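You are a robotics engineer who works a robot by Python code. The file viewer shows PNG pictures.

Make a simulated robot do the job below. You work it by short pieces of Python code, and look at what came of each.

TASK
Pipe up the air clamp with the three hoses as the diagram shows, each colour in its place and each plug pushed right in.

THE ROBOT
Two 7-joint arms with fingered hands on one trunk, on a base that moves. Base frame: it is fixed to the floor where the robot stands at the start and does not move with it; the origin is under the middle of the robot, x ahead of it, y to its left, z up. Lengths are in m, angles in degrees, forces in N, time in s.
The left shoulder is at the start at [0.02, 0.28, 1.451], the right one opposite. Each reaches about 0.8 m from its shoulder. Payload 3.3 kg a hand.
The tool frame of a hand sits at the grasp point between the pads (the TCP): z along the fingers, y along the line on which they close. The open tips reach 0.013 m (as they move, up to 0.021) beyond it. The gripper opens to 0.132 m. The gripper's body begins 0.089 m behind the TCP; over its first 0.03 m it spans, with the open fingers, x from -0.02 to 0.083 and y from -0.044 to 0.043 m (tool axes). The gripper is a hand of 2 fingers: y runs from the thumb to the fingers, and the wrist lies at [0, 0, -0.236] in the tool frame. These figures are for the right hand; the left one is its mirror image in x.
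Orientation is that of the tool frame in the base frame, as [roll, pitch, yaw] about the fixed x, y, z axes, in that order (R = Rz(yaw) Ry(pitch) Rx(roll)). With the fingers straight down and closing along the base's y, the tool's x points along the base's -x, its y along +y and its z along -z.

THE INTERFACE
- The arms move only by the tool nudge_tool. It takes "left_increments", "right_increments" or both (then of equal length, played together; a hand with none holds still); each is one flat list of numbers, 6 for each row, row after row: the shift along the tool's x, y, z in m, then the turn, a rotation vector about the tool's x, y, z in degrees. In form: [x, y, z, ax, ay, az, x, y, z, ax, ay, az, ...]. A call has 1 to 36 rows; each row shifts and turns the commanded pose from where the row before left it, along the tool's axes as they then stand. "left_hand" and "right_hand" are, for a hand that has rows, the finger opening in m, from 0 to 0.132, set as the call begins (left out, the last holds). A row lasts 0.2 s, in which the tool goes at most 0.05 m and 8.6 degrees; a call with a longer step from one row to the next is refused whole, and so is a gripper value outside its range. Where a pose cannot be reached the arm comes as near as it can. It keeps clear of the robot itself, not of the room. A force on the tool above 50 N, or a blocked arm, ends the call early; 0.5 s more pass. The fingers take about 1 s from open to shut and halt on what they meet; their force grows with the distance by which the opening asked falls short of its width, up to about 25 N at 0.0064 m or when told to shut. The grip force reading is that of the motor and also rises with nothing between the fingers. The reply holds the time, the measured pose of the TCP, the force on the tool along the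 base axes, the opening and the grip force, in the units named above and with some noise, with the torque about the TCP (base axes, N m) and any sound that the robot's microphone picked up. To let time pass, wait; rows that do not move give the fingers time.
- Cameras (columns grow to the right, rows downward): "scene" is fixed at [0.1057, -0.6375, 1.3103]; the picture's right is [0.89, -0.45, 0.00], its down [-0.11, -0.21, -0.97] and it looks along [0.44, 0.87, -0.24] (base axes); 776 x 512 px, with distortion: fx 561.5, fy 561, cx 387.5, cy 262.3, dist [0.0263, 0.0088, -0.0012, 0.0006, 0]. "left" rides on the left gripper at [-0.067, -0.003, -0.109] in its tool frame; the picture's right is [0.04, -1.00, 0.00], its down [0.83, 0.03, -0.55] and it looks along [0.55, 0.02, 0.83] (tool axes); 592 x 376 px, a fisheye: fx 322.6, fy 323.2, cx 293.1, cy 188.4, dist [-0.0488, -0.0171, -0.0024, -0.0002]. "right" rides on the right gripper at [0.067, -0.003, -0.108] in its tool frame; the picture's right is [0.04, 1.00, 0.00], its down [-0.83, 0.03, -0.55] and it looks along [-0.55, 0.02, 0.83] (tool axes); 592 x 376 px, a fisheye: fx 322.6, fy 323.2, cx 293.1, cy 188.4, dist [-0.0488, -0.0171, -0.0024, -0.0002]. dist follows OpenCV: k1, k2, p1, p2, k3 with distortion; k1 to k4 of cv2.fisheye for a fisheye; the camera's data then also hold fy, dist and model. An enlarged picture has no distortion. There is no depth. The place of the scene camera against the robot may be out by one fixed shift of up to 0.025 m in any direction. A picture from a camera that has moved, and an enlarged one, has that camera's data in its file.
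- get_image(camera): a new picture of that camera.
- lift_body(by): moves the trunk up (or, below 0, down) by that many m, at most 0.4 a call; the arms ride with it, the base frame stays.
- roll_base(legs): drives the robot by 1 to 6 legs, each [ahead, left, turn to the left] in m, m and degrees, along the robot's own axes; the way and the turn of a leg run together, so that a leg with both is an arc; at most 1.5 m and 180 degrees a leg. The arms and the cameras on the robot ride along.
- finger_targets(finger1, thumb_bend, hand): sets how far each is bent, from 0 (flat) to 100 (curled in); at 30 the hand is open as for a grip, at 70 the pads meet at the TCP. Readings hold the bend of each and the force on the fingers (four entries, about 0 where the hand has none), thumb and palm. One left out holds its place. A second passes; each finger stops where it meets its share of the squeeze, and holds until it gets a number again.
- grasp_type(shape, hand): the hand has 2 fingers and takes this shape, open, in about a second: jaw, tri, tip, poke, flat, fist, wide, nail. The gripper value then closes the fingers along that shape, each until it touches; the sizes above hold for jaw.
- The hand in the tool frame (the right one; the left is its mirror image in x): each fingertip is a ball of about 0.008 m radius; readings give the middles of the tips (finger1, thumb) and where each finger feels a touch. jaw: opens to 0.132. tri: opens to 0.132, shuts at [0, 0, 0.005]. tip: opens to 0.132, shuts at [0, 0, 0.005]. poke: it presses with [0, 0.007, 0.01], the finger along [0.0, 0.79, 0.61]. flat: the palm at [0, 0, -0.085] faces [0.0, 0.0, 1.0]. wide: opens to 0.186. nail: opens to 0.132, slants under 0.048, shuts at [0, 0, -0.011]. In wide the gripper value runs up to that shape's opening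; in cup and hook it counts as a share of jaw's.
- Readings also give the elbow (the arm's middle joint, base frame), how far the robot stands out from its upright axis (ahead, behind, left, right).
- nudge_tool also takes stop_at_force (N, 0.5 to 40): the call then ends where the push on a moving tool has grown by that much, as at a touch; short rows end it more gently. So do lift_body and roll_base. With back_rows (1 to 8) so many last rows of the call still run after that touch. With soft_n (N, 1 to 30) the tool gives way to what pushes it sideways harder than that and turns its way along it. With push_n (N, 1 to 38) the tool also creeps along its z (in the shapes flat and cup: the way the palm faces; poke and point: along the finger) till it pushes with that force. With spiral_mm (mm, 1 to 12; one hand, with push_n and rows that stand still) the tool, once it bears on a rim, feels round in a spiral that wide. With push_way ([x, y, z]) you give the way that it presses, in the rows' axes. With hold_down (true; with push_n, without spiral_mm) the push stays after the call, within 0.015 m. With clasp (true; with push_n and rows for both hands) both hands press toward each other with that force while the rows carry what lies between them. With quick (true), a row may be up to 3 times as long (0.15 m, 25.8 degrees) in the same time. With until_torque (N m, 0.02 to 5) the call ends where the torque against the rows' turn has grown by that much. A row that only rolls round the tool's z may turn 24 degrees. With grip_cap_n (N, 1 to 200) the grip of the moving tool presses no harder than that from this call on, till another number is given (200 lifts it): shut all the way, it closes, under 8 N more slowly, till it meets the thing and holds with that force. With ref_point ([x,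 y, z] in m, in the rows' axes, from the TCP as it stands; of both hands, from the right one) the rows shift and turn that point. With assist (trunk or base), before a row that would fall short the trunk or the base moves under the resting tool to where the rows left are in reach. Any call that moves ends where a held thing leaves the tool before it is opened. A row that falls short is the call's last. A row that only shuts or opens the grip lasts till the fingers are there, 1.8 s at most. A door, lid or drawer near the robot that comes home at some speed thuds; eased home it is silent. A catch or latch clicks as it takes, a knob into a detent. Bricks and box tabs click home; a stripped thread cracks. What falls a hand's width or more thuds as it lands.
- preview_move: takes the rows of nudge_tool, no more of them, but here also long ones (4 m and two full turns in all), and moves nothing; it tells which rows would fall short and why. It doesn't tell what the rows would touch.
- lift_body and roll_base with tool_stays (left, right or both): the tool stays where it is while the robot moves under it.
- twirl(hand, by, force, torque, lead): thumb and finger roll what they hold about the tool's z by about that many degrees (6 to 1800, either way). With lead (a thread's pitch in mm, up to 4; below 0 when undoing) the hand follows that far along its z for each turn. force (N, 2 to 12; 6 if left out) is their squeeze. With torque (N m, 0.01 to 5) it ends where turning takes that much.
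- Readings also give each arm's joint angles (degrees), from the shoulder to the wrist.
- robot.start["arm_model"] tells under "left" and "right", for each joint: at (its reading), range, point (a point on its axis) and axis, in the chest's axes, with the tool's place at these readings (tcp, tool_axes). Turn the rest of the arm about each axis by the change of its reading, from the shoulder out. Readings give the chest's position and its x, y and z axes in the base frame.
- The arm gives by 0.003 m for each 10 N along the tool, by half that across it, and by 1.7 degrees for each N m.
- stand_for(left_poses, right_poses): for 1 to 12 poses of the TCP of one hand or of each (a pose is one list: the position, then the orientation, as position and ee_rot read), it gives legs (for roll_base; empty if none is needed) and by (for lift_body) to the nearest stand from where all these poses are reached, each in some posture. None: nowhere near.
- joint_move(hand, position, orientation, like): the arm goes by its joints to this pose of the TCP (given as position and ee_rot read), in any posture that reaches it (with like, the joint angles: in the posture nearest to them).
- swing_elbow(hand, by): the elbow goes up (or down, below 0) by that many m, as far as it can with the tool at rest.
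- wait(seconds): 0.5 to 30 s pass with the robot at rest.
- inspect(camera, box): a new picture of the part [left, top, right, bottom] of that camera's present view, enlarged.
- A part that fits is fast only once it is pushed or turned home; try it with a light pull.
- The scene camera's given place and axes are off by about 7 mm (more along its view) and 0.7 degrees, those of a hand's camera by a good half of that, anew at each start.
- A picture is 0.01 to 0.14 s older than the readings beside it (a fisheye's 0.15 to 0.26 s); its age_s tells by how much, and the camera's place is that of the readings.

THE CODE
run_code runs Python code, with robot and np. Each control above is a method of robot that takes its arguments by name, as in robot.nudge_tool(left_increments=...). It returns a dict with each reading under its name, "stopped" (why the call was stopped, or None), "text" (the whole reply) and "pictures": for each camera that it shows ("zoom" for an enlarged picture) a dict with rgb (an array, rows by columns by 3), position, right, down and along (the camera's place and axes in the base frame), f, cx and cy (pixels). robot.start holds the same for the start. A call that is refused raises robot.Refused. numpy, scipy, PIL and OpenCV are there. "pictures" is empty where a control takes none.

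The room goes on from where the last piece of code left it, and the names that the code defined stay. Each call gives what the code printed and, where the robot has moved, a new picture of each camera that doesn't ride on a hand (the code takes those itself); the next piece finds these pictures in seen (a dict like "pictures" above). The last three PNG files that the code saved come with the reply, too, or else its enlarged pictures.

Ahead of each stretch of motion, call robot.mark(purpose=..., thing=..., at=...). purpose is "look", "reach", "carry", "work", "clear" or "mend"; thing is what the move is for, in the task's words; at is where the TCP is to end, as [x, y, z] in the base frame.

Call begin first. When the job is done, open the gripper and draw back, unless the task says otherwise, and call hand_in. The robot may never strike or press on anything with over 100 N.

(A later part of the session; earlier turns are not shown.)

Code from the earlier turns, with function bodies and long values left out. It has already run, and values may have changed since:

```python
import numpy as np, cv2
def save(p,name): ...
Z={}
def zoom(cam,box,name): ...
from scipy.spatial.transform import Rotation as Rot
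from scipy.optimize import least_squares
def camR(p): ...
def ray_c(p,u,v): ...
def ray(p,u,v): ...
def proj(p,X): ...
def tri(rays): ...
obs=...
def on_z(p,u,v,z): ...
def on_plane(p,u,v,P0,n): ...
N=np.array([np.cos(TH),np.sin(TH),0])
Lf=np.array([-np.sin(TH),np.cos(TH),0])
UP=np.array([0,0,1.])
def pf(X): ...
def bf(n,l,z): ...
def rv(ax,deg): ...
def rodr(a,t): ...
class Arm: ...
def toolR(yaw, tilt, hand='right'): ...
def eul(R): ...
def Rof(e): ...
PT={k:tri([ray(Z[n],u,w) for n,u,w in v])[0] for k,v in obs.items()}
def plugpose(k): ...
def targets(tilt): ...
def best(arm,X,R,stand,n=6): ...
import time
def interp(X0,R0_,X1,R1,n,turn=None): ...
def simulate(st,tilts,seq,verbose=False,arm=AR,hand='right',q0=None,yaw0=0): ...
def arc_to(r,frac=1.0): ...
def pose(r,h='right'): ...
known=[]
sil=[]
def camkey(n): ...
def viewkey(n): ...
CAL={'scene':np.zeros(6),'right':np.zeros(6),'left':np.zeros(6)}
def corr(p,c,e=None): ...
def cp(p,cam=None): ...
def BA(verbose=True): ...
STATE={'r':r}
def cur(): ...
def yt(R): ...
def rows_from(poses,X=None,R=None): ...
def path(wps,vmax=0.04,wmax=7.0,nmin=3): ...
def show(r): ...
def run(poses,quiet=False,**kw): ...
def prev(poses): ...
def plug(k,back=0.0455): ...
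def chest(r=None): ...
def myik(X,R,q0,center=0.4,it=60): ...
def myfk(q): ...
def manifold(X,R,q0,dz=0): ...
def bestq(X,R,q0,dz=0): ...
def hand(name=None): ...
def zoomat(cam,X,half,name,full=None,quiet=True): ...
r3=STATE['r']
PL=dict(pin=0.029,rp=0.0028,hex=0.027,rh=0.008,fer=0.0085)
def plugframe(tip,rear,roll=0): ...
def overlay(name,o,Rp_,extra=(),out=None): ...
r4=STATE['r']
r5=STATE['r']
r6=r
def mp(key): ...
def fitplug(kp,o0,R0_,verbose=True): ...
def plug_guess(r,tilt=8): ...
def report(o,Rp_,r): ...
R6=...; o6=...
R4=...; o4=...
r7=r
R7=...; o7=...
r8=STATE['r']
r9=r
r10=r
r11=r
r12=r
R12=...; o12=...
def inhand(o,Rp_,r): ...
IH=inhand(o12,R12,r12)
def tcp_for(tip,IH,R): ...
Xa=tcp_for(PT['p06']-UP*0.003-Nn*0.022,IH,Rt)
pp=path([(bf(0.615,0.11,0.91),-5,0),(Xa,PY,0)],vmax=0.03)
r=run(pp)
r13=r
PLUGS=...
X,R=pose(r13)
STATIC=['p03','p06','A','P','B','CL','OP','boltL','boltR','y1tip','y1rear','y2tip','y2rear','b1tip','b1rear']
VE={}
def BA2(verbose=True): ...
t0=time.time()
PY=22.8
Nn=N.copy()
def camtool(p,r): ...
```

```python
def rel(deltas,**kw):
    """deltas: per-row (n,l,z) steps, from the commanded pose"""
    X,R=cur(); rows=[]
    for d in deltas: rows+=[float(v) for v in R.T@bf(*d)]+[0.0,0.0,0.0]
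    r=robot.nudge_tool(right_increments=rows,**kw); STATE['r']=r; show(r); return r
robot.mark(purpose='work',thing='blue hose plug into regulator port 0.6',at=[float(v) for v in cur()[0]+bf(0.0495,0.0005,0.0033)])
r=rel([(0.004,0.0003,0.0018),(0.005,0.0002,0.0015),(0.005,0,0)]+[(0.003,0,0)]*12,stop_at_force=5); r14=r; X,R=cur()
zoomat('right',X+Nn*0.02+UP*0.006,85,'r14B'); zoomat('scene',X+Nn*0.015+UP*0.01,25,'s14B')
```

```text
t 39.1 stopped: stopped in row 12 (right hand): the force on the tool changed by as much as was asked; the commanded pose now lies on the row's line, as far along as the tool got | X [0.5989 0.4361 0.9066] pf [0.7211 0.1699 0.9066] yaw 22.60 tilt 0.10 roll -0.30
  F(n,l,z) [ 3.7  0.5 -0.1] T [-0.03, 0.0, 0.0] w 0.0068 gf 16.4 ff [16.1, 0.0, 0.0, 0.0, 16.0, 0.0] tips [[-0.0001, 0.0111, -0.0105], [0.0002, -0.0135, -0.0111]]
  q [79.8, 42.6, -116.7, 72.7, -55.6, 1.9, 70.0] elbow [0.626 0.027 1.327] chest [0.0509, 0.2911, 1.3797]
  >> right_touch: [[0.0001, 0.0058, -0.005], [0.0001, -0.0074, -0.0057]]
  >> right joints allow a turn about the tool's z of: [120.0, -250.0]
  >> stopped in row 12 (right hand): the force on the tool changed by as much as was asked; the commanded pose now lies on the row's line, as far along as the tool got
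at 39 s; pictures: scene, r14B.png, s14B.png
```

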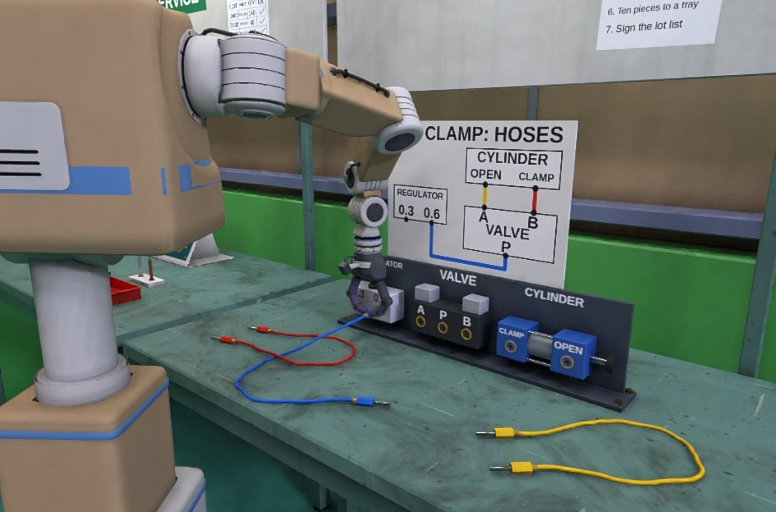

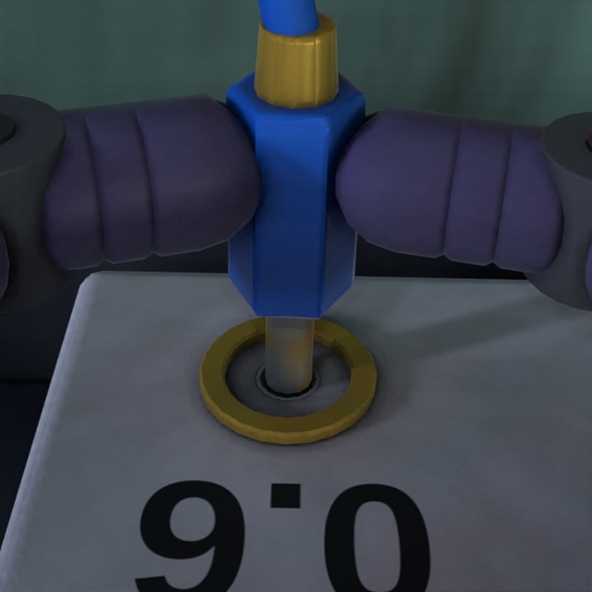

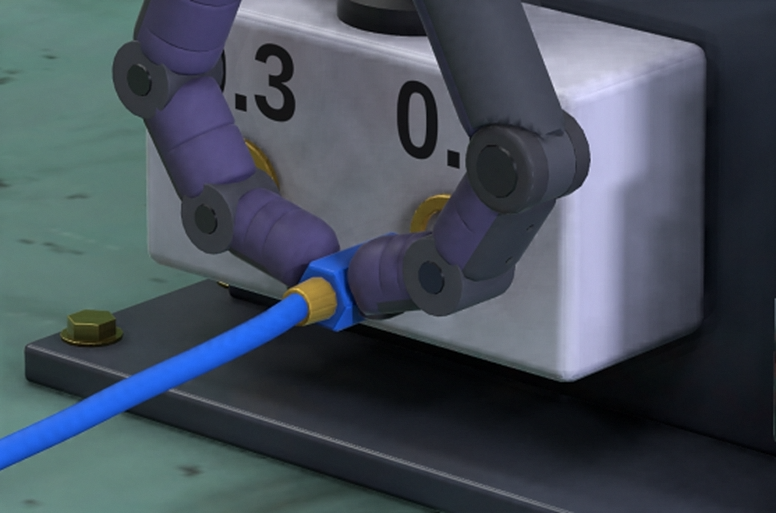

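```python
r=rel([(0.002,0,0)]*11,stop_at_force=20); r15=r; X,R=cur()
zoomat('right',X+Nn*0.01+UP*0.006,75,'r15B'); zoomat('scene',X+Nn*0.01+UP*0.01,25,'s15B')
```

```text
t 41.7 stopped: None | X [0.6103 0.4425 0.9064] pf [0.7341 0.1714 0.9064] yaw 22.70 tilt -0.30 roll -0.30
  F(n,l,z) [-11.1   0.4  -1.8] T [-0.02, -0.08, -0.02] w 0.0081 gf 15.7 ff [16.9, 0.0, 0.0, 0.0, 16.2, 0.1] tips [[-0.0004, 0.0096, -0.013], [0.0002, -0.0135, -0.0111]]
  q [79.5, 40.1, -117.3, 65.3, -55.7, 6.2, 66.1] elbow [0.625 0.041 1.323] chest [0.0487, 0.2893, 1.3807]
  >> right_touch: [[-0.0025, 0.0052, -0.0057], [0.0005, -0.0096, -0.0063]]
  >> right joints allow a turn about the tool's z of: [120.0, -250.0]
at 42 s; pictures: scene, r15B.png, s15B.png
```

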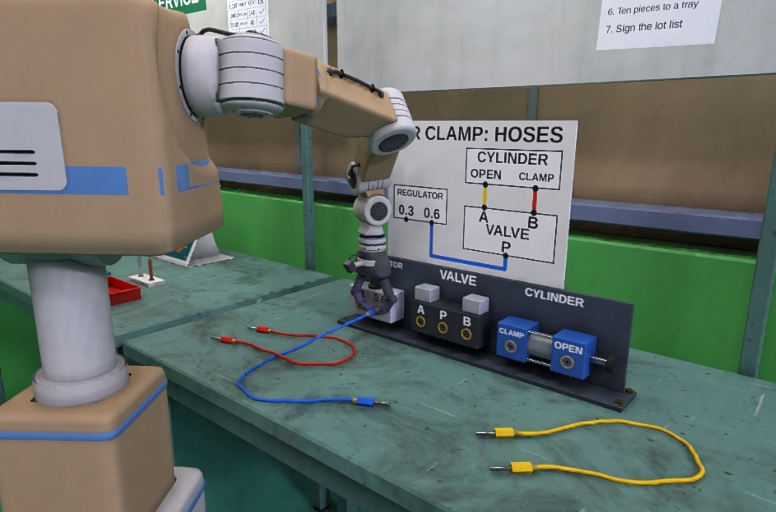

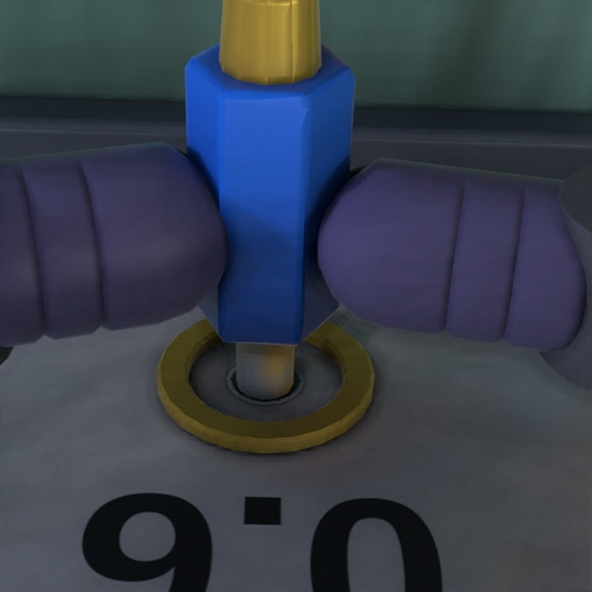

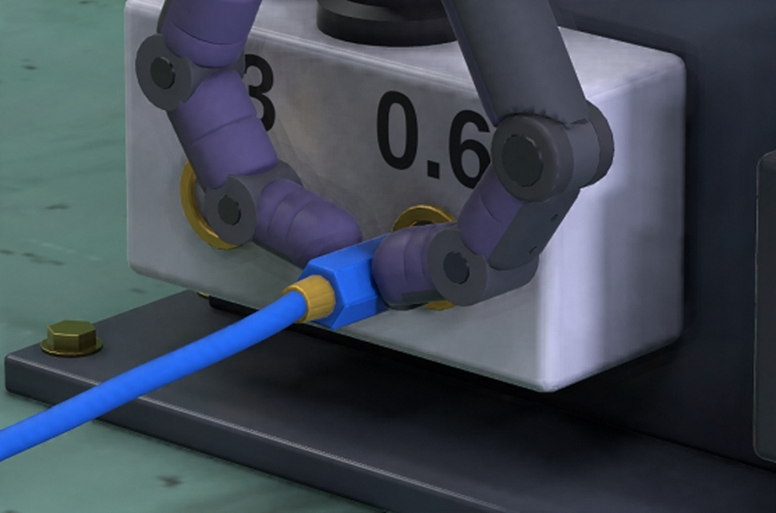

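```python
o15,R15=fitplug({'r15B':{'F60':(302,343),'F120':(220,341),'R0':(355,75),'R180':(186,66),'R60':(312,100),'R120':(220,96)},'s15B':{'rear':(296,303),'R240':(333,329),'R60':(311,262)}},PT['p06']-N*0.01,toolR(PY,0)@np.diag([-1,1,-1.])); report(o15,R15,r15)
r=rel([(-0.004,0,0),(-0.003,0,0),(0,0,0),(0,0,0)],right_hand=0.021); r16=r; X,R=cur()
zoomat('right',X+Nn*0.0+UP*0.006,85,'r16B'); zoomat('scene',X+Nn*0.01+UP*0.01,25,'s16B')
```

```text
res mm [('r15B', 'F60', 0.28), ('r15B', 'F120', 0.17), ('r15B', 'R0', 0.32), ('r15B', 'R180', 0.23), ('r15B', 'R60', 0.23), ('r15B', 'R120', 0.22), ('s15B', 'rear', 0.41), ('s15B', 'R240', 0.42), ('s15B', 'R60', 0.41)]
front [0.6216 0.4437 0.9135] pf [0.7449 0.1681 0.9135] tip pf [0.7752 0.1682 0.9131] yaw 22.89 pitch -0.82 roll 2.2
in tool: front [-0.0108 -0.0033 -0.0071] dir [-1.      0.0034  0.009 ] tips in plug [array([-10.4,  13.2,   5.2]), array([-11.1, -10. ,   4.3])]
t 42.8 stopped: None | X [0.6098 0.4408 0.9062] pf [0.733  0.1701 0.9062] yaw 22.60 tilt -0.00 roll -0.20
  F(n,l,z) [0.5 0.8 0.4] T [0.01, 0.05, -0.03] w 0.0207 gf 0.0 ff [0.0, 0.1, 0.0, 0.0, 0.0, 0.0] tips [[0.0005, 0.0188, -0.0113], [0.0006, -0.0198, -0.0109]]
  q [79.6, 41.0, -116.9, 67.5, -55.7, 4.7, 67.1] elbow [0.626 0.034 1.327] chest [0.0501, 0.2902, 1.3789]
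  >> left_mean force: [-0.32, 0.2, 0.18]
  >> right_mean force: [0.15, 0.06, 0.22]
  >> right joints allow a turn about the tool's z of: [120.0, -250.0]
at 43 s; pictures: scene, r16B.png, s16B.png
```

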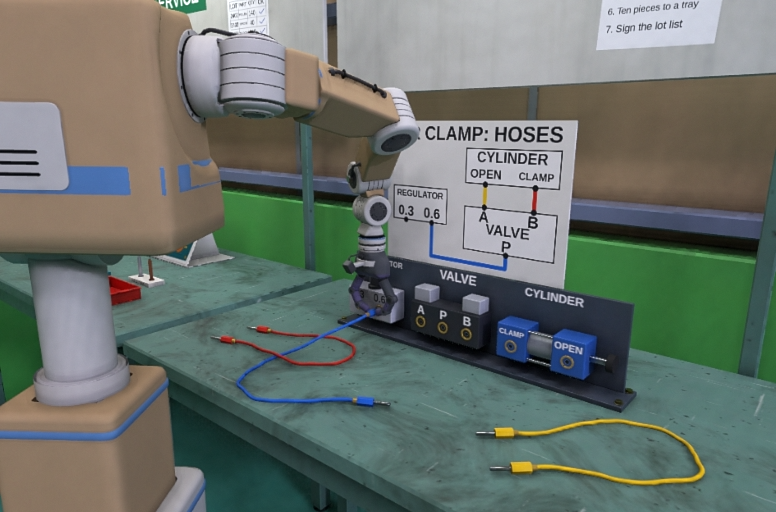

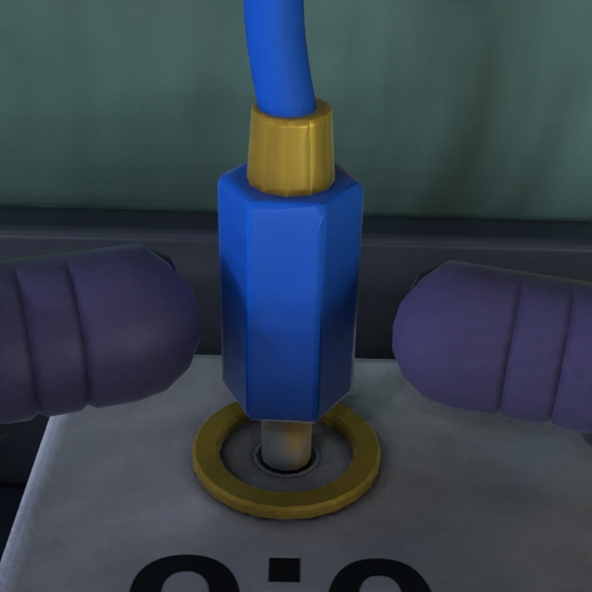

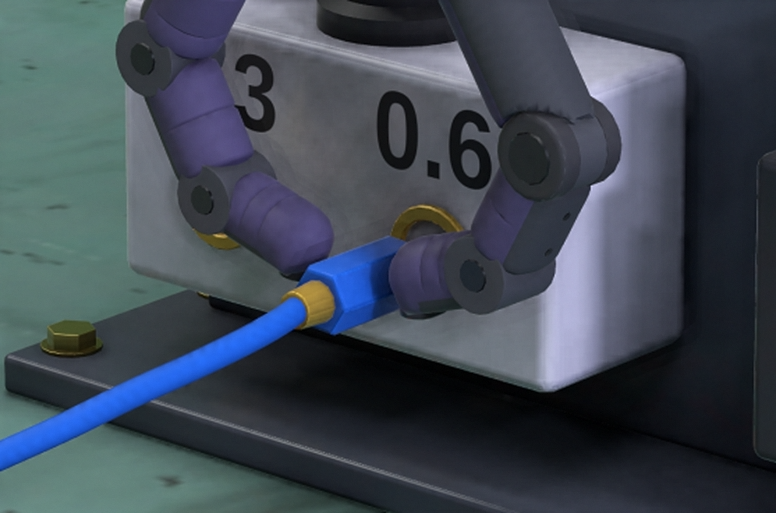

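```python
robot.mark(purpose='work',thing='press blue hose plug home in port 0.6',at=[float(v) for v in bf(0.722,0.169,0.9025)])
r=rel([(-0.006,-0.0005,-0.001),(-0.010,-0.0005,-0.002),(-0.0055,0,-0.0007)])
r=rel([(0,0,0)]*4,right_hand=0.0,grip_cap_n=14); r17=r; X,R=cur()
zoomat('right',X+Nn*0.02+UP*0.008,85,'r17B'); zoomat('scene',X+Nn*0.02+UP*0.01,25,'s17B')
```

```text
t 43.8 stopped: None | X [0.5903 0.4323 0.9029] pf [0.7117 0.1698 0.9029] yaw 22.60 tilt 0.10 roll -0.20
  F(n,l,z) [ 0.3 -0.6  0.7] T [0.0, 0.0, 0.02] w 0.0206 gf 0.0 ff [0.0, 0.0, 0.0, 0.1, 0.1, 0.0] tips [[0.0003, 0.0191, -0.0099], [0.0006, -0.0198, -0.0109]]
  q [78.9, 43.3, -115.7, 74.5, -55.8, 0.4, 70.6] elbow [0.626 0.022 1.325] chest [0.05, 0.2901, 1.3789]
  >> right joints allow a turn about the tool's z of: [110.0, -250.0]
t 45.5 stopped: None | X [0.5898 0.4326 0.9024] pf [0.7114 0.1702 0.9024] yaw 22.50 tilt -0.20 roll -0.30
  F(n,l,z) [-2.2 -0.4 -0.1] T [-0.02, -0.02, -0.01] w 0.0043 gf 5.8 ff [5.0, 0.0, 0.0, 0.0, 4.8, 0.0] tips [[-0.0003, 0.0084, -0.0107], [0.0, -0.0121, -0.0116]]
  q [78.8, 43.1, -115.7, 74.4, -55.7, 0.4, 70.6] elbow [0.627 0.025 1.323] chest [0.0497, 0.2899, 1.3789]
  >> left_mean force: [0.05, 0.01, -0.09]
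  >> right_mean force: [-0.65, -0.41, -0.07]
  >> right_touch: [[-0.001, 0.0043, -0.0102], [-0.0006, -0.0059, -0.0096]]
  >> right joints allow a turn about the tool's z of: [110.0, -250.0]
at 46 s; pictures: scene, r17B.png, s17B.png
```

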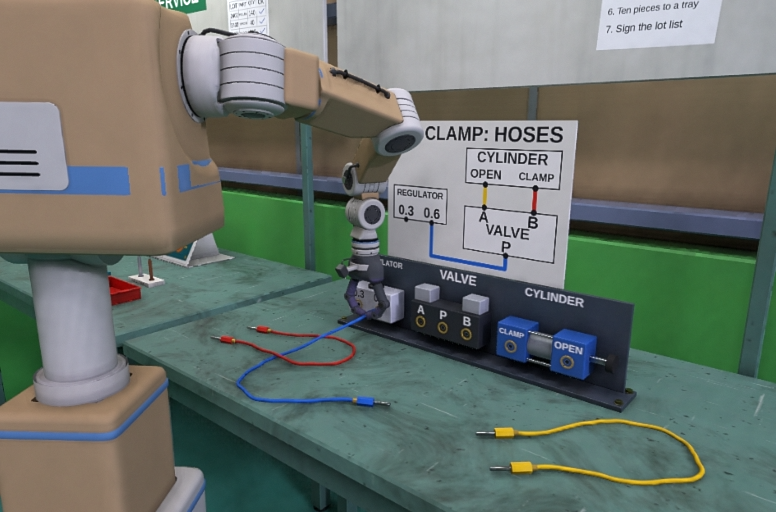

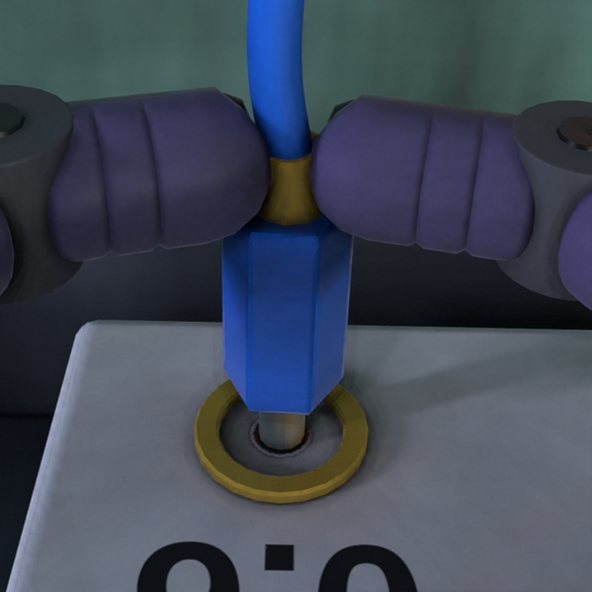

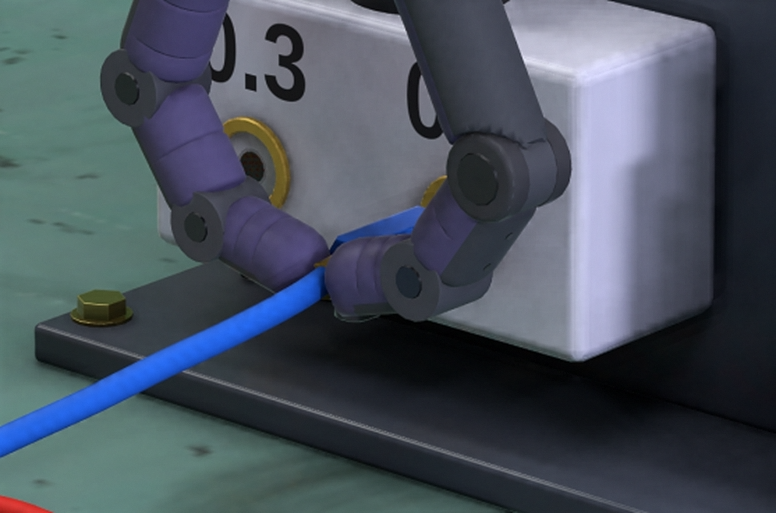

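```python
r=rel([(0.002,0,0)]*14,stop_at_force=25,grip_cap_n=22); r18=r; X,R=cur()
zoomat('right',X+Nn*0.02+UP*0.008,75,'r18B'); zoomat('scene',X+Nn*0.02+UP*0.01,25,'s18B')
```

```text
t 48.7 stopped: stopped in row 13 (right hand): the force on the tool changed by as much as was asked; the commanded pose now lies on the row's line, as far along as the tool got | X [0.6018 0.4363 0.9013] pf [0.7239 0.169  0.9013] yaw 23.00 tilt -0.40 roll -0.40
  F(n,l,z) [-7.1  0.4 -0.4] T [0.01, -0.08, 0.0] w 0.0023 gf 21.8 ff [16.6, 0.1, 0.1, 0.0, 13.7, 0.1] tips [[0.0006, 0.0082, -0.0117], [0.0001, -0.0108, -0.0128]]
  q [78.5, 41.6, -115.7, 69.3, -56.1, 3.2, 67.5] elbow [0.626 0.032 1.32 ] chest [0.0482, 0.2911, 1.3791]
  >> right_touch: [[-0.001, 0.004, -0.0102], [-0.001, -0.0048, -0.0102]]
  >> right joints allow a turn about the tool's z of: [120.0, -250.0]
  >> heard: snap
  >> stopped in row 13 (right hand): the force on the tool changed by as much as was asked; the commanded pose now lies on the row's line, as far along as the tool got
at 49 s; pictures: scene, r18B.png, s18B.png
```

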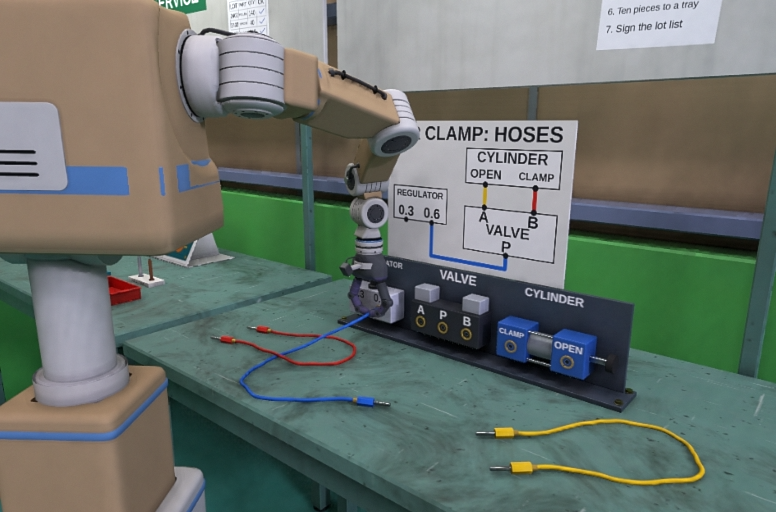

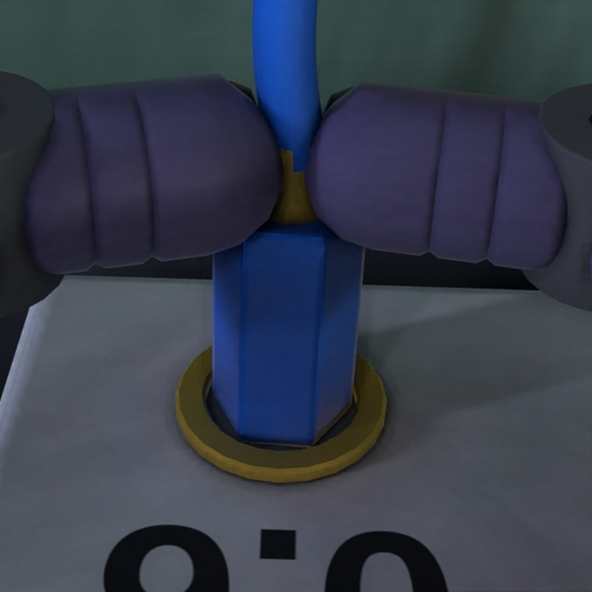

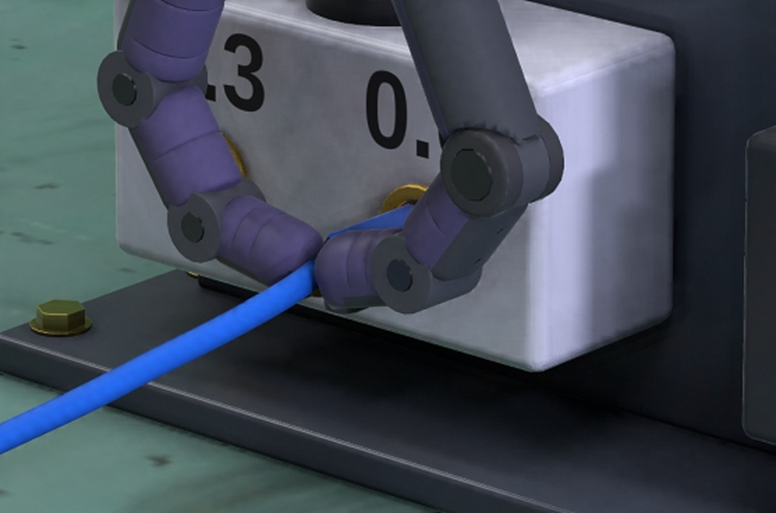

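```python
robot.mark(purpose='work',thing='light pull on blue plug in port 0.6',at=[float(v) for v in cur()[0]-N*0.002])
r=rel([(-0.003,0,0),(-0.003,0,0),(-0.0015,0,0),(0,0,0),(0,0,0)]); r19=r; X,R=cur()
zoomat('right',X+Nn*0.02+UP*0.008,75,'r19B')
zoomat('scene',PT['b1tip']*0.5+PT['b1rear']*0.5,25,'s19B')
```

```text
t 50.0 stopped: None | X [0.6004 0.4352 0.9039] pf [0.7221 0.1685 0.9039] yaw 22.50 tilt -0.30 roll -0.00
  F(n,l,z) [6.  1.3 0.9] T [-0.02, 0.02, 0.02] w 0.0017 gf 22.3 ff [15.6, 0.0, 0.1, 0.0, 11.8, 0.0] tips [[0.0006, 0.0082, -0.0117], [0.0001, -0.0108, -0.0128]]
  q [78.7, 42.7, -115.2, 71.5, -56.1, 1.8, 68.6] elbow [0.625 0.027 1.322] chest [0.0509, 0.2913, 1.379]
  >> left_mean force: [-0.23, 0.04, 0.05]
  >> right_mean force: [5.29, 3.02, 0.06]
  >> right_touch: [[-0.0005, 0.0032, -0.0096], [0.0003, -0.0051, -0.0105]]
  >> right joints allow a turn about the tool's z of: [120.0, -250.0]
at 50 s; pictures: scene, r19B.png, s19B.png
```

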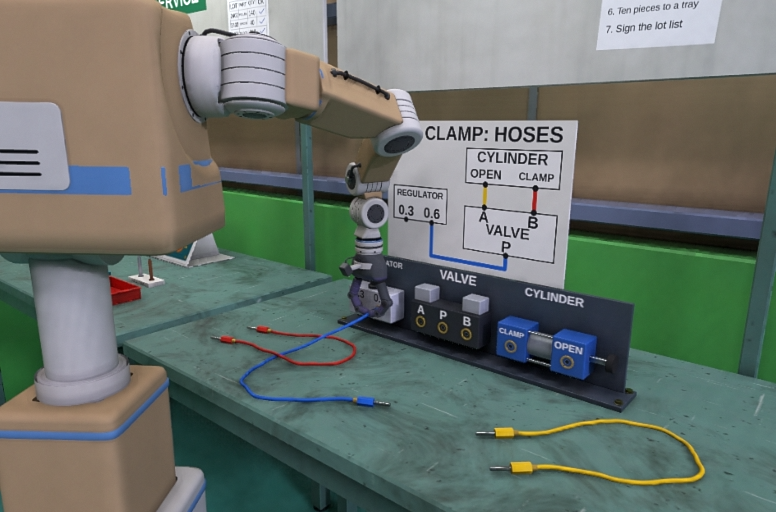

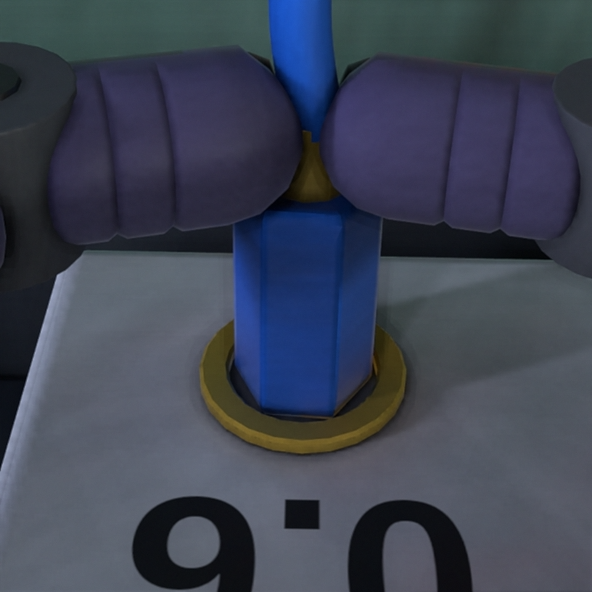

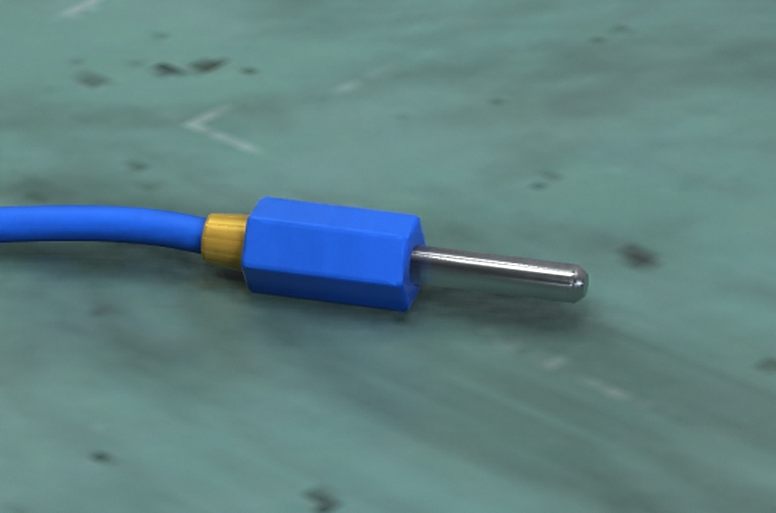

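```python
ZA=0.8585
def table_plug(name,tipc,rear):
    p=cp(Z[name]); a=on_z(p,*tipc,ZA); b=on_z(p,*rear,ZA); d=(a-b); L=np.linalg.norm(d); d/=L
    o=(a+b)/2+d*((PL['hex']+PL['fer'])-(PL['pin']-PL['rp']))/2
    yw=(np.degrees(np.arctan2(d[1],d[0]))+120)%360-120
    print('len %.4f (want %.4f) front'%(L,PL['pin']-PL['rp']+PL['hex']+PL['fer']),o,pf(o),'yaw %.1f'%yw)
    return o,rv(UP,yw),yw
ob,Rb_,yw=table_plug('s19B',(570,283),(205,238))
BACK=0.0175
G=ob-Rb_[:,0]*BACK
X,R=cur()
def preroll(n,poses,first=None):
    X,R=cur(); return [((X if first is None else X+first),R)]*n+poses
pp=path([(X+bf(-0.012,0,0.028),PY,0),(bf(0.60,0.08,0.925),-5,0),(np.r_[G[:2],0.878],yw,0)],vmax=0.035)
prev(pp)
print(bestq(np.r_[G[:2],0.878],toolR(yw,0),[30,60,-80,110,-65,-50,145]))
```

```text
len 0.0632 (want 0.0625) front [0.4755 0.1559 0.8585] [ 0.4988 -0.0405  0.8585] yaw -40.9
13 every row is in reach
right fingertips at the last pose, as now bent (base frame): [[0.464, 0.171, 0.887], [0.452, 0.158, 0.888]]
(np.float64(20.795759808973926), array([-40.9445,  60.9021,   0.8252, 123.2042, -62.9552, -41.5576, 112.2158]), array([ 0.4955, -0.0234,  1.2612]))
at 50 s; pictures: scene
```

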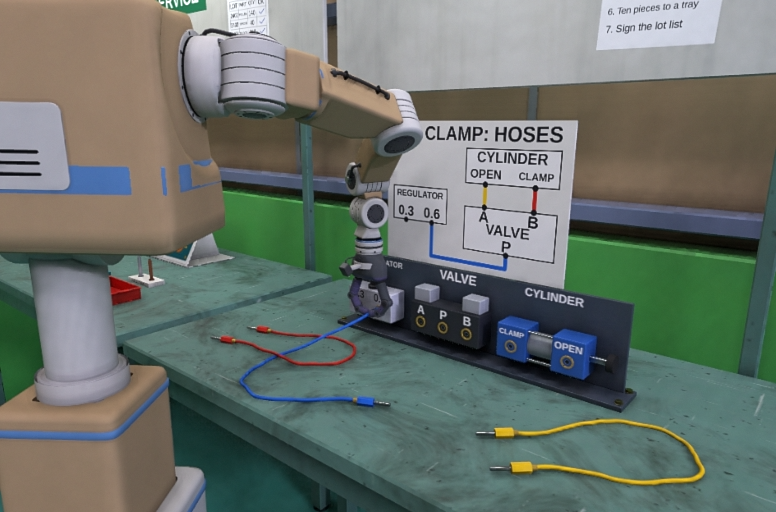

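```python
def release(w=0.028,up=0.028,back=0.008):
    robot.mark(purpose='clear',thing='plug in its port',at=[float(v) for v in cur()[0]+bf(-back,0,up)])
    return rel([(0.002,0,0),(0,0,0),(-back*0.15,0,up*0.15),(-back*0.35,0,up*0.35),(-back*0.5,0,up*0.5)],right_hand=w)
release()
robot.mark(purpose='reach',thing='second blue hose plug',at=[float(G[0]),float(G[1]),0.847])
pp=path([(bf(0.60,0.08,0.925),-8,0),(np.r_[G[:2],0.875],yw,0)],vmax=0.035)
r=run(pp); r20=r
zoomat('right',G-Rb_[:,0]*-0.008,80,'r20B'); zoomat('scene',PT['p06'],25,'s20P'); zoomat('scene',G+UP*0.01,25,'s20B')
```

```text
t 51.4 stopped: None | X [0.5925 0.4308 0.931 ] pf [0.7131 0.1675 0.931 ] yaw 22.50 tilt -0.20 roll -0.00
  F(n,l,z) [0.5 0.6 0.8] T [-0.03, -0.01, 0.01] w 0.0281 gf 0.1 ff [0.0, 0.1, 0.0, 0.0, 0.0, 0.1] tips [[-0.0003, 0.0216, -0.0108], [0.0002, -0.023, -0.0115]]
  q [82.1, 45.9, -113.6, 78.8, -60.2, 0.0, 71.4] elbow [0.63  0.013 1.337] chest [0.0497, 0.2907, 1.38]
  >> right joints allow a turn about the tool's z of: [110.0, -250.0]
t 54.2 stopped: None | X [0.4601 0.1682 0.8747] pf [ 0.4893 -0.0232  0.8747] yaw -40.70 tilt 0.30 roll 0.20
  F(n,l,z) [ 0.  -0.2  0.6] T [0.0, 0.0, 0.04] w 0.0281 gf 0.0 ff [0.0, 0.0, 0.1, 0.0, 0.0, 0.1] tips [[-0.0003, 0.0216, -0.0108], [0.0002, -0.023, -0.0115]]
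  q [50.5, 81.5, -119.1, 124.1, -27.1, -37.1, 122.0] elbow [ 0.54  -0.165  1.33 ] chest [0.0487, 0.288, 1.3813]
  >> right joints allow a turn about the tool's z of: [50.0, -290.0]
at 54 s; pictures: scene, r20B.png, s20P.png, s20B.png
```

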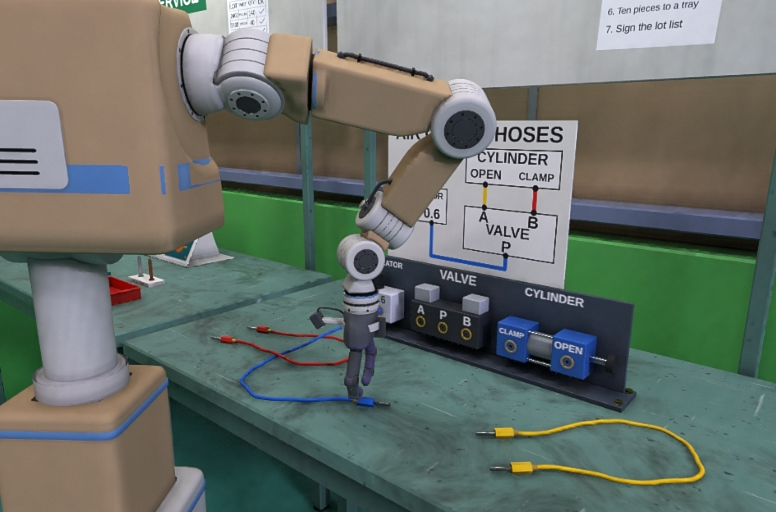

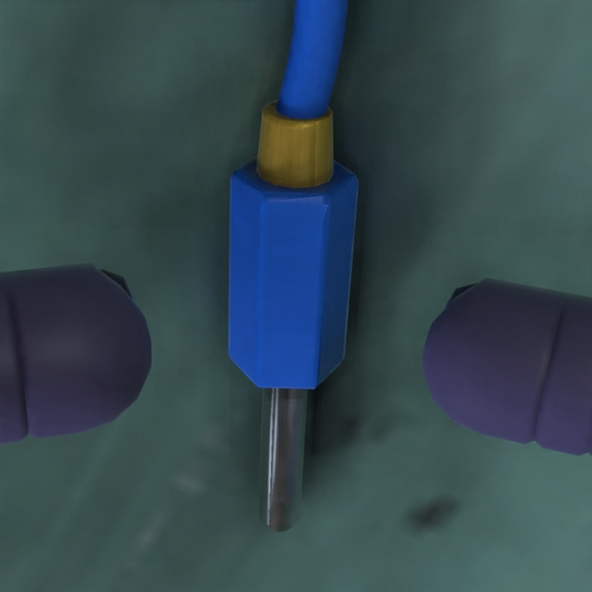

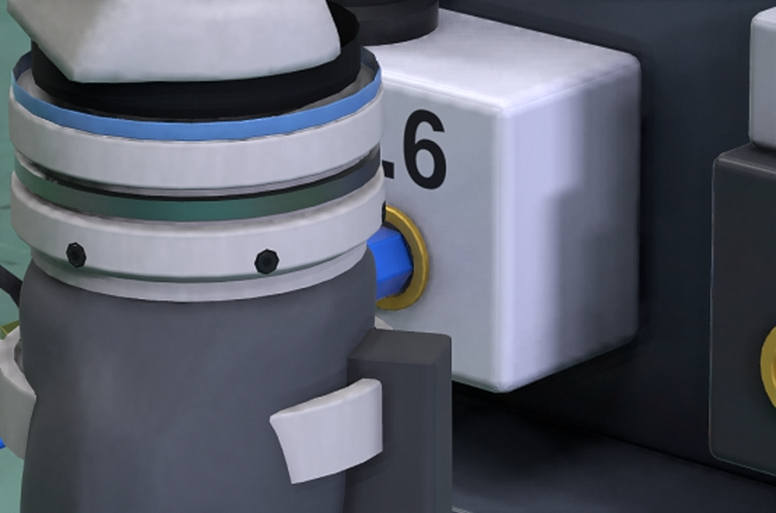

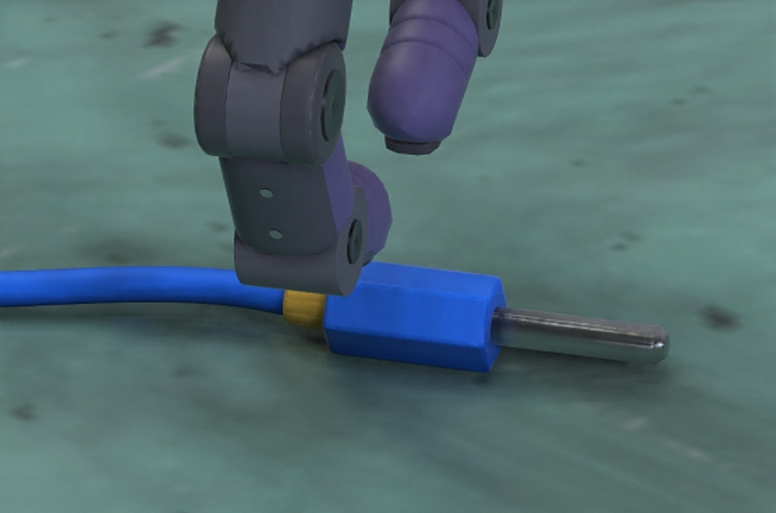

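```python
pairs=[('rRB',robot.start),('r3B',r3),('r4B',r4),('r5B',r5),('r6B',r6),('r7B',r7),('r8B',r8),('r9B',r9),('r10B',r10),('r11B',r11),('r12B',r12),('r13B',r13),('r14B',r14),('r15B',r15),('r16B',r16),('r17B',r17),('r18B',r18),('r19B',r19),('r20B',r20)]
cs=[camtool(Z[n],rr) for n,rr in pairs]
Pm=np.array([c[0] for c in cs]); print(Pm.mean(0),Pm.std(0))
Rm=Rot.from_matrix([c[1] for c in cs]); MR=Rm.mean().as_matrix(); print(MR.T,np.degrees((Rm*Rm.mean().inv()).as_rotvec().std(0)))
MP=Pm.mean(0)
def tool_of(n):
    p=Z[n]; Rc=camR(p); u,_,vt=np.linalg.svd(Rc); R=(u@vt)@MR.T; return np.array(p['position'])-R@MP,R
def rep2(o,Rp_,n):
    X,R=tool_of(n); d=Rp_[:,0]
    print('front pf',pf(o),'tip pf',pf(o+d*PL['pin']),'yaw %.2f pitch %.2f roll %.1f'%((np.degrees(np.arctan2(d[1],d[0]))+120)%360-120,np.degrees(np.arcsin(d[2])),np.degrees(np.arcsin(Rp_[2,1]))),'| tool pf',pf(X),np.round(yt(R),2))
    print('   in tool: front',(R.T@(o-X)*1000).round(1),'dir',R.T@d)
for k,n in [('4','r4B'),('12','r12B'),('13','r13B')]: rep2(*PLUGS[k][1],n)
o20,R20=fitplug({'r20B':{'F60':(316,389),'F120':(257,387),'F0':(345,358),'F180':(229,354),'R0':(359,179),'R180':(230,177),'R60':(326,200),'R120':(261,199),'tipc':(281,512),'rear':(297,108)},
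 's20B':{'tipc':(651,345),'rear':(286,308),'F60':(499,277),'F240':(489,372)}},ob,Rb_); rep2(o20,R20,'r20B')
```

```text
[ 0.0666 -0.0021 -0.1093] [0.0006 0.0009 0.001 ]
[[ 0.0417  0.9991 -0.0001]
 [-0.8328  0.0347 -0.5525]
 [-0.5521  0.0231  0.8335]] [0.0704 0.0637 0.0911]
front pf [0.576  0.0059 0.8574] tip pf [ 0.5877 -0.022   0.8556] yaw -44.41 pitch -3.46 roll 2.4 | tool pf [0.5678 0.0216 0.8644] [-44.61   8.19]
   in tool: front [-16.5   1.5   9.5] dir [-0.9794  0.0033  0.202 ]
front pf [0.5764 0.0056 0.891 ] tip pf [ 0.5873 -0.0226  0.8918] yaw -46.08 pitch 1.42 roll 2.8 | tool pf [0.57   0.024  0.8837] [-46.16   0.12]
   in tool: front [-19.5  -0.6  -7.3] dir [-0.9997  0.0016 -0.0228]
front pf [0.7048 0.168  0.9106] tip pf [0.735  0.168  0.9107] yaw 22.69 pitch 0.07 roll 2.0 | tool pf [0.6872 0.1698 0.9037] [22.59 -0.07]
   in tool: front [-17.6  -1.7  -6.9] dir [-1.      0.0018 -0.0025]
res mm [('r20B', 'F60', 0.16), ('r20B', 'F120', 0.13), ('r20B', 'F0', 0.38), ('r20B', 'F180', 0.43), ('r20B', 'R0', 0.19), ('r20B', 'R180', 0.44), ('r20B', 'R60', 0.14), ('r20B', 'R120', 0.14), ('r20B', 'tipc', 0.09), ('r20B', 'rear', 0.53), ('s20B', 'tipc', 1.29), ('s20B', 'rear', 0.52), ('s20B', 'F60', 1.54), ('s20B', 'F240', 1.99)]
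front pf [ 0.4978 -0.0404  0.8577] tip pf [ 0.5112 -0.0675  0.8577] yaw -40.71 pitch -0.03 roll 0.7 | tool pf [ 0.4881 -0.024   0.8757] [-40.8    0.29]
   in tool: front [-18.9   1.3  18.1] dir [-1.      0.0016  0.0057]
at 54 s; pictures: none, as the robot has not moved
```

```python
def descend_grip(dx=0.0,dy=0.0,dyaw=0.0,ztouch=0.847):
    X,R=cur(); y,t=yt(R); Rg=toolR(y+dyaw,0); Xg=X-R[:,0]*dx+R[:,1]*dy
    zs=[]; z=X[2]
    while z>ztouch+0.009: z-=0.005; zs.append(z)
    while z>ztouch-0.006: z-=0.002; zs.append(z)
    n=len(zs); poses=[]
    for i,z in enumerate(zs):
        s=min(1,(i+1)/3); poses.append((np.r_[(X+(Xg-X)*s)[:2],z],R@Rot.from_rotvec(Rot.from_matrix(R.T@Rg).as_rotvec()*s).as_matrix()))
    r=run(poses,stop_at_force=3.0)
    return r
def shut():
    r=robot.nudge_tool(right_increments=[0.0]*6*5,right_hand=0.0,grip_cap_n=16,push_n=4); STATE['r']=r; show(r); return r
r=descend_grip(dx=0.0005,dy=0.0003)
if r['stopped'] and cur()[0][2]<0.852: r=shut()
r21=r
zoomat('right',G-Rb_[:,0]*-0.008,85,'r21B'); zoomat('scene',G+UP*0.01,25,'s21B')
```

```text
t 56.8 stopped: stopped in row 10 (right hand): the force on the tool changed by as much as was asked; the commanded pose now lies on the row's line, as far along as the tool got | X [0.4611 0.1673 0.8472] pf [ 0.4899 -0.0245  0.8472] yaw -40.70 tilt -0.30 roll 0.10
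  F(n,l,z) [ 0.1 -0.1  2.5] T [-0.03, 0.01, -0.02] w 0.0282 gf 0.0 ff [0.3, 0.0, 0.1, 0.0, 0.8, 0.0] tips [[-0.0003, 0.0216, -0.0108], [0.0002, -0.023, -0.0115]]
  q [46.5, 77.0, -119.7, 117.4, -20.9, -34.8, 119.6] elbow [ 0.552 -0.153  1.309] chest [0.0487, 0.2881, 1.3813]
  >> right_touch: [[-0.0032, 0.0177, -0.0025], [-0.0006, -0.0227, -0.0039]]
  >> right joints allow a turn about the tool's z of: [50.0, -290.0]
  >> stopped in row 10 (right hand): the force on the tool changed by as much as was asked; the commanded pose now lies on the row's line, as far along as the tool got
t 58.7 stopped: None | X [0.4611 0.1661 0.846 ] pf [ 0.4894 -0.0256  0.846 ] yaw -40.70 tilt -0.20 roll -0.00
  F(n,l,z) [-0.3 -0.4  4.4] T [-0.06, 0.04, 0.01] w 0.0115 gf 15.5 ff [13.5, 0.1, 0.0, 0.0, 15.9, 0.0] tips [[0.0007, 0.0108, -0.0129], [-0.0004, -0.0151, -0.0124]]
  q [46.3, 76.8, -119.7, 117.1, -20.8, -34.6, 119.5] elbow [ 0.552 -0.153  1.309] chest [0.0484, 0.288, 1.3813]
  >> left_mean force: [0.18, -0.09, 0.08]
  >> right_mean force: [0.32, -0.52, 3.34]
  >> right_touch: [[0.0001, 0.006, -0.0128], [0.0001, -0.0099, -0.0102]]
  >> right joints allow a turn about the tool's z of: [50.0, -290.0]
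at 59 s; pictures: scene, r21B.png, s21B.png
```

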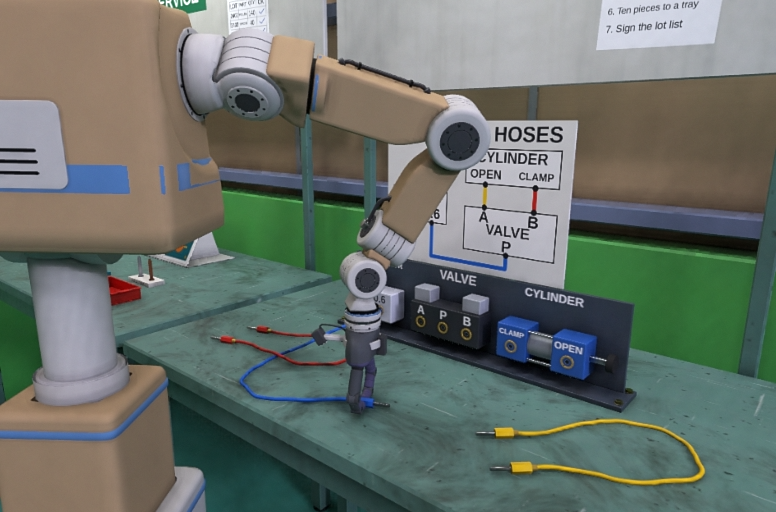

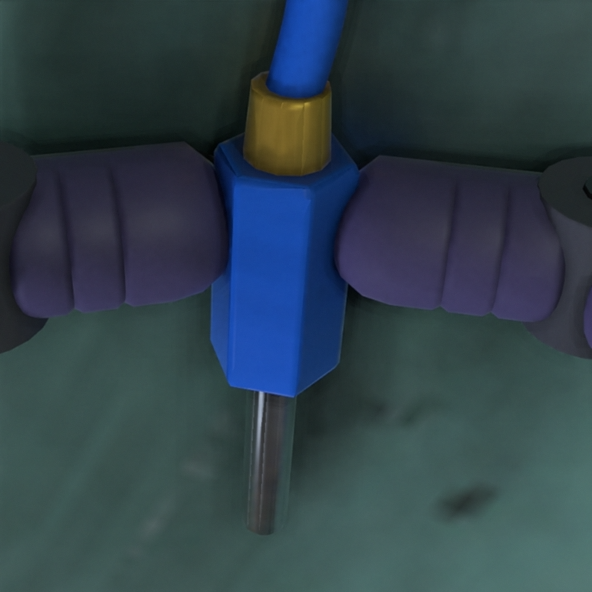

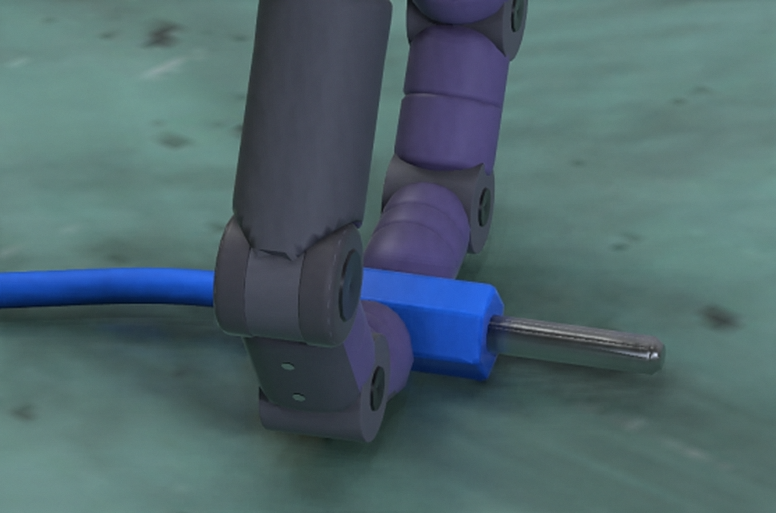

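```python
FACE=0.7548; ZP=0.9136
def portpos(k): return bf(FACE,pf(PT[k])[1],ZP)
def approach_pose(k,gap=0.018,fx=0.0185,fz=0.0075,fy=-0.0015):
    return portpos(k)-N*(gap+PL['pin']+fx)-UP*fz-Lf*fy
Xa=approach_pose('P'); X,R=cur(); y0,_=yt(R)
robot.mark(purpose='carry',thing='blue hose plug to valve port P',at=[float(v) for v in Xa])
pp=[(X+UP*0.004,R),(X+UP*0.011,R)]
STATE_save=STATE['r']
def path_from(X0,R0_,wps,**kw):
    sv=STATE['r']; STATE['r']={'right_position':X0,'right_ee_rot':eul(R0_)}
    try: return path(wps,**kw)
    finally: STATE['r']=sv
pp+=path_from(*pp[-1],[(X+bf(0.012,0,0.04),y0+3,0),(bf(0.60,-0.01,0.906),0,0),(Xa,PY,0)],vmax=0.03)
r=run(pp); r22=r; X,R=cur()
zoomat('right',X+Nn*0.028+UP*0.006,95,'r22B'); zoomat('scene',X+Nn*0.035+UP*0.01,25,'s22B')
```

```text
t 62.2 stopped: None | X [0.6371 0.2639 0.9039] pf [ 0.6896 -0.0036  0.9039] yaw 22.80 tilt 0.10 roll 0.00
  F(n,l,z) [0.2 0.6 0. ] T [0.04, 0.02, -0.02] w 0.0096 gf 15.7 ff [11.7, 0.1, 0.0, 0.0, 10.9, 0.0] tips [[0.0002, 0.0125, -0.011], [0.0005, -0.0133, -0.0117]]
  q [70.4, 73.2, -108.7, 89.8, -52.3, -5.7, 52.7] elbow [ 0.582 -0.122  1.334] chest [0.0504, 0.2884, 1.3814]
  >> right_touch: [[0.0002, 0.0073, -0.012], [0.0007, -0.0079, -0.0097]]
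  >> right joints allow a turn about the tool's z of: [120.0, -230.0]
at 63 s; pictures: scene, r22B.png, s22B.png
```

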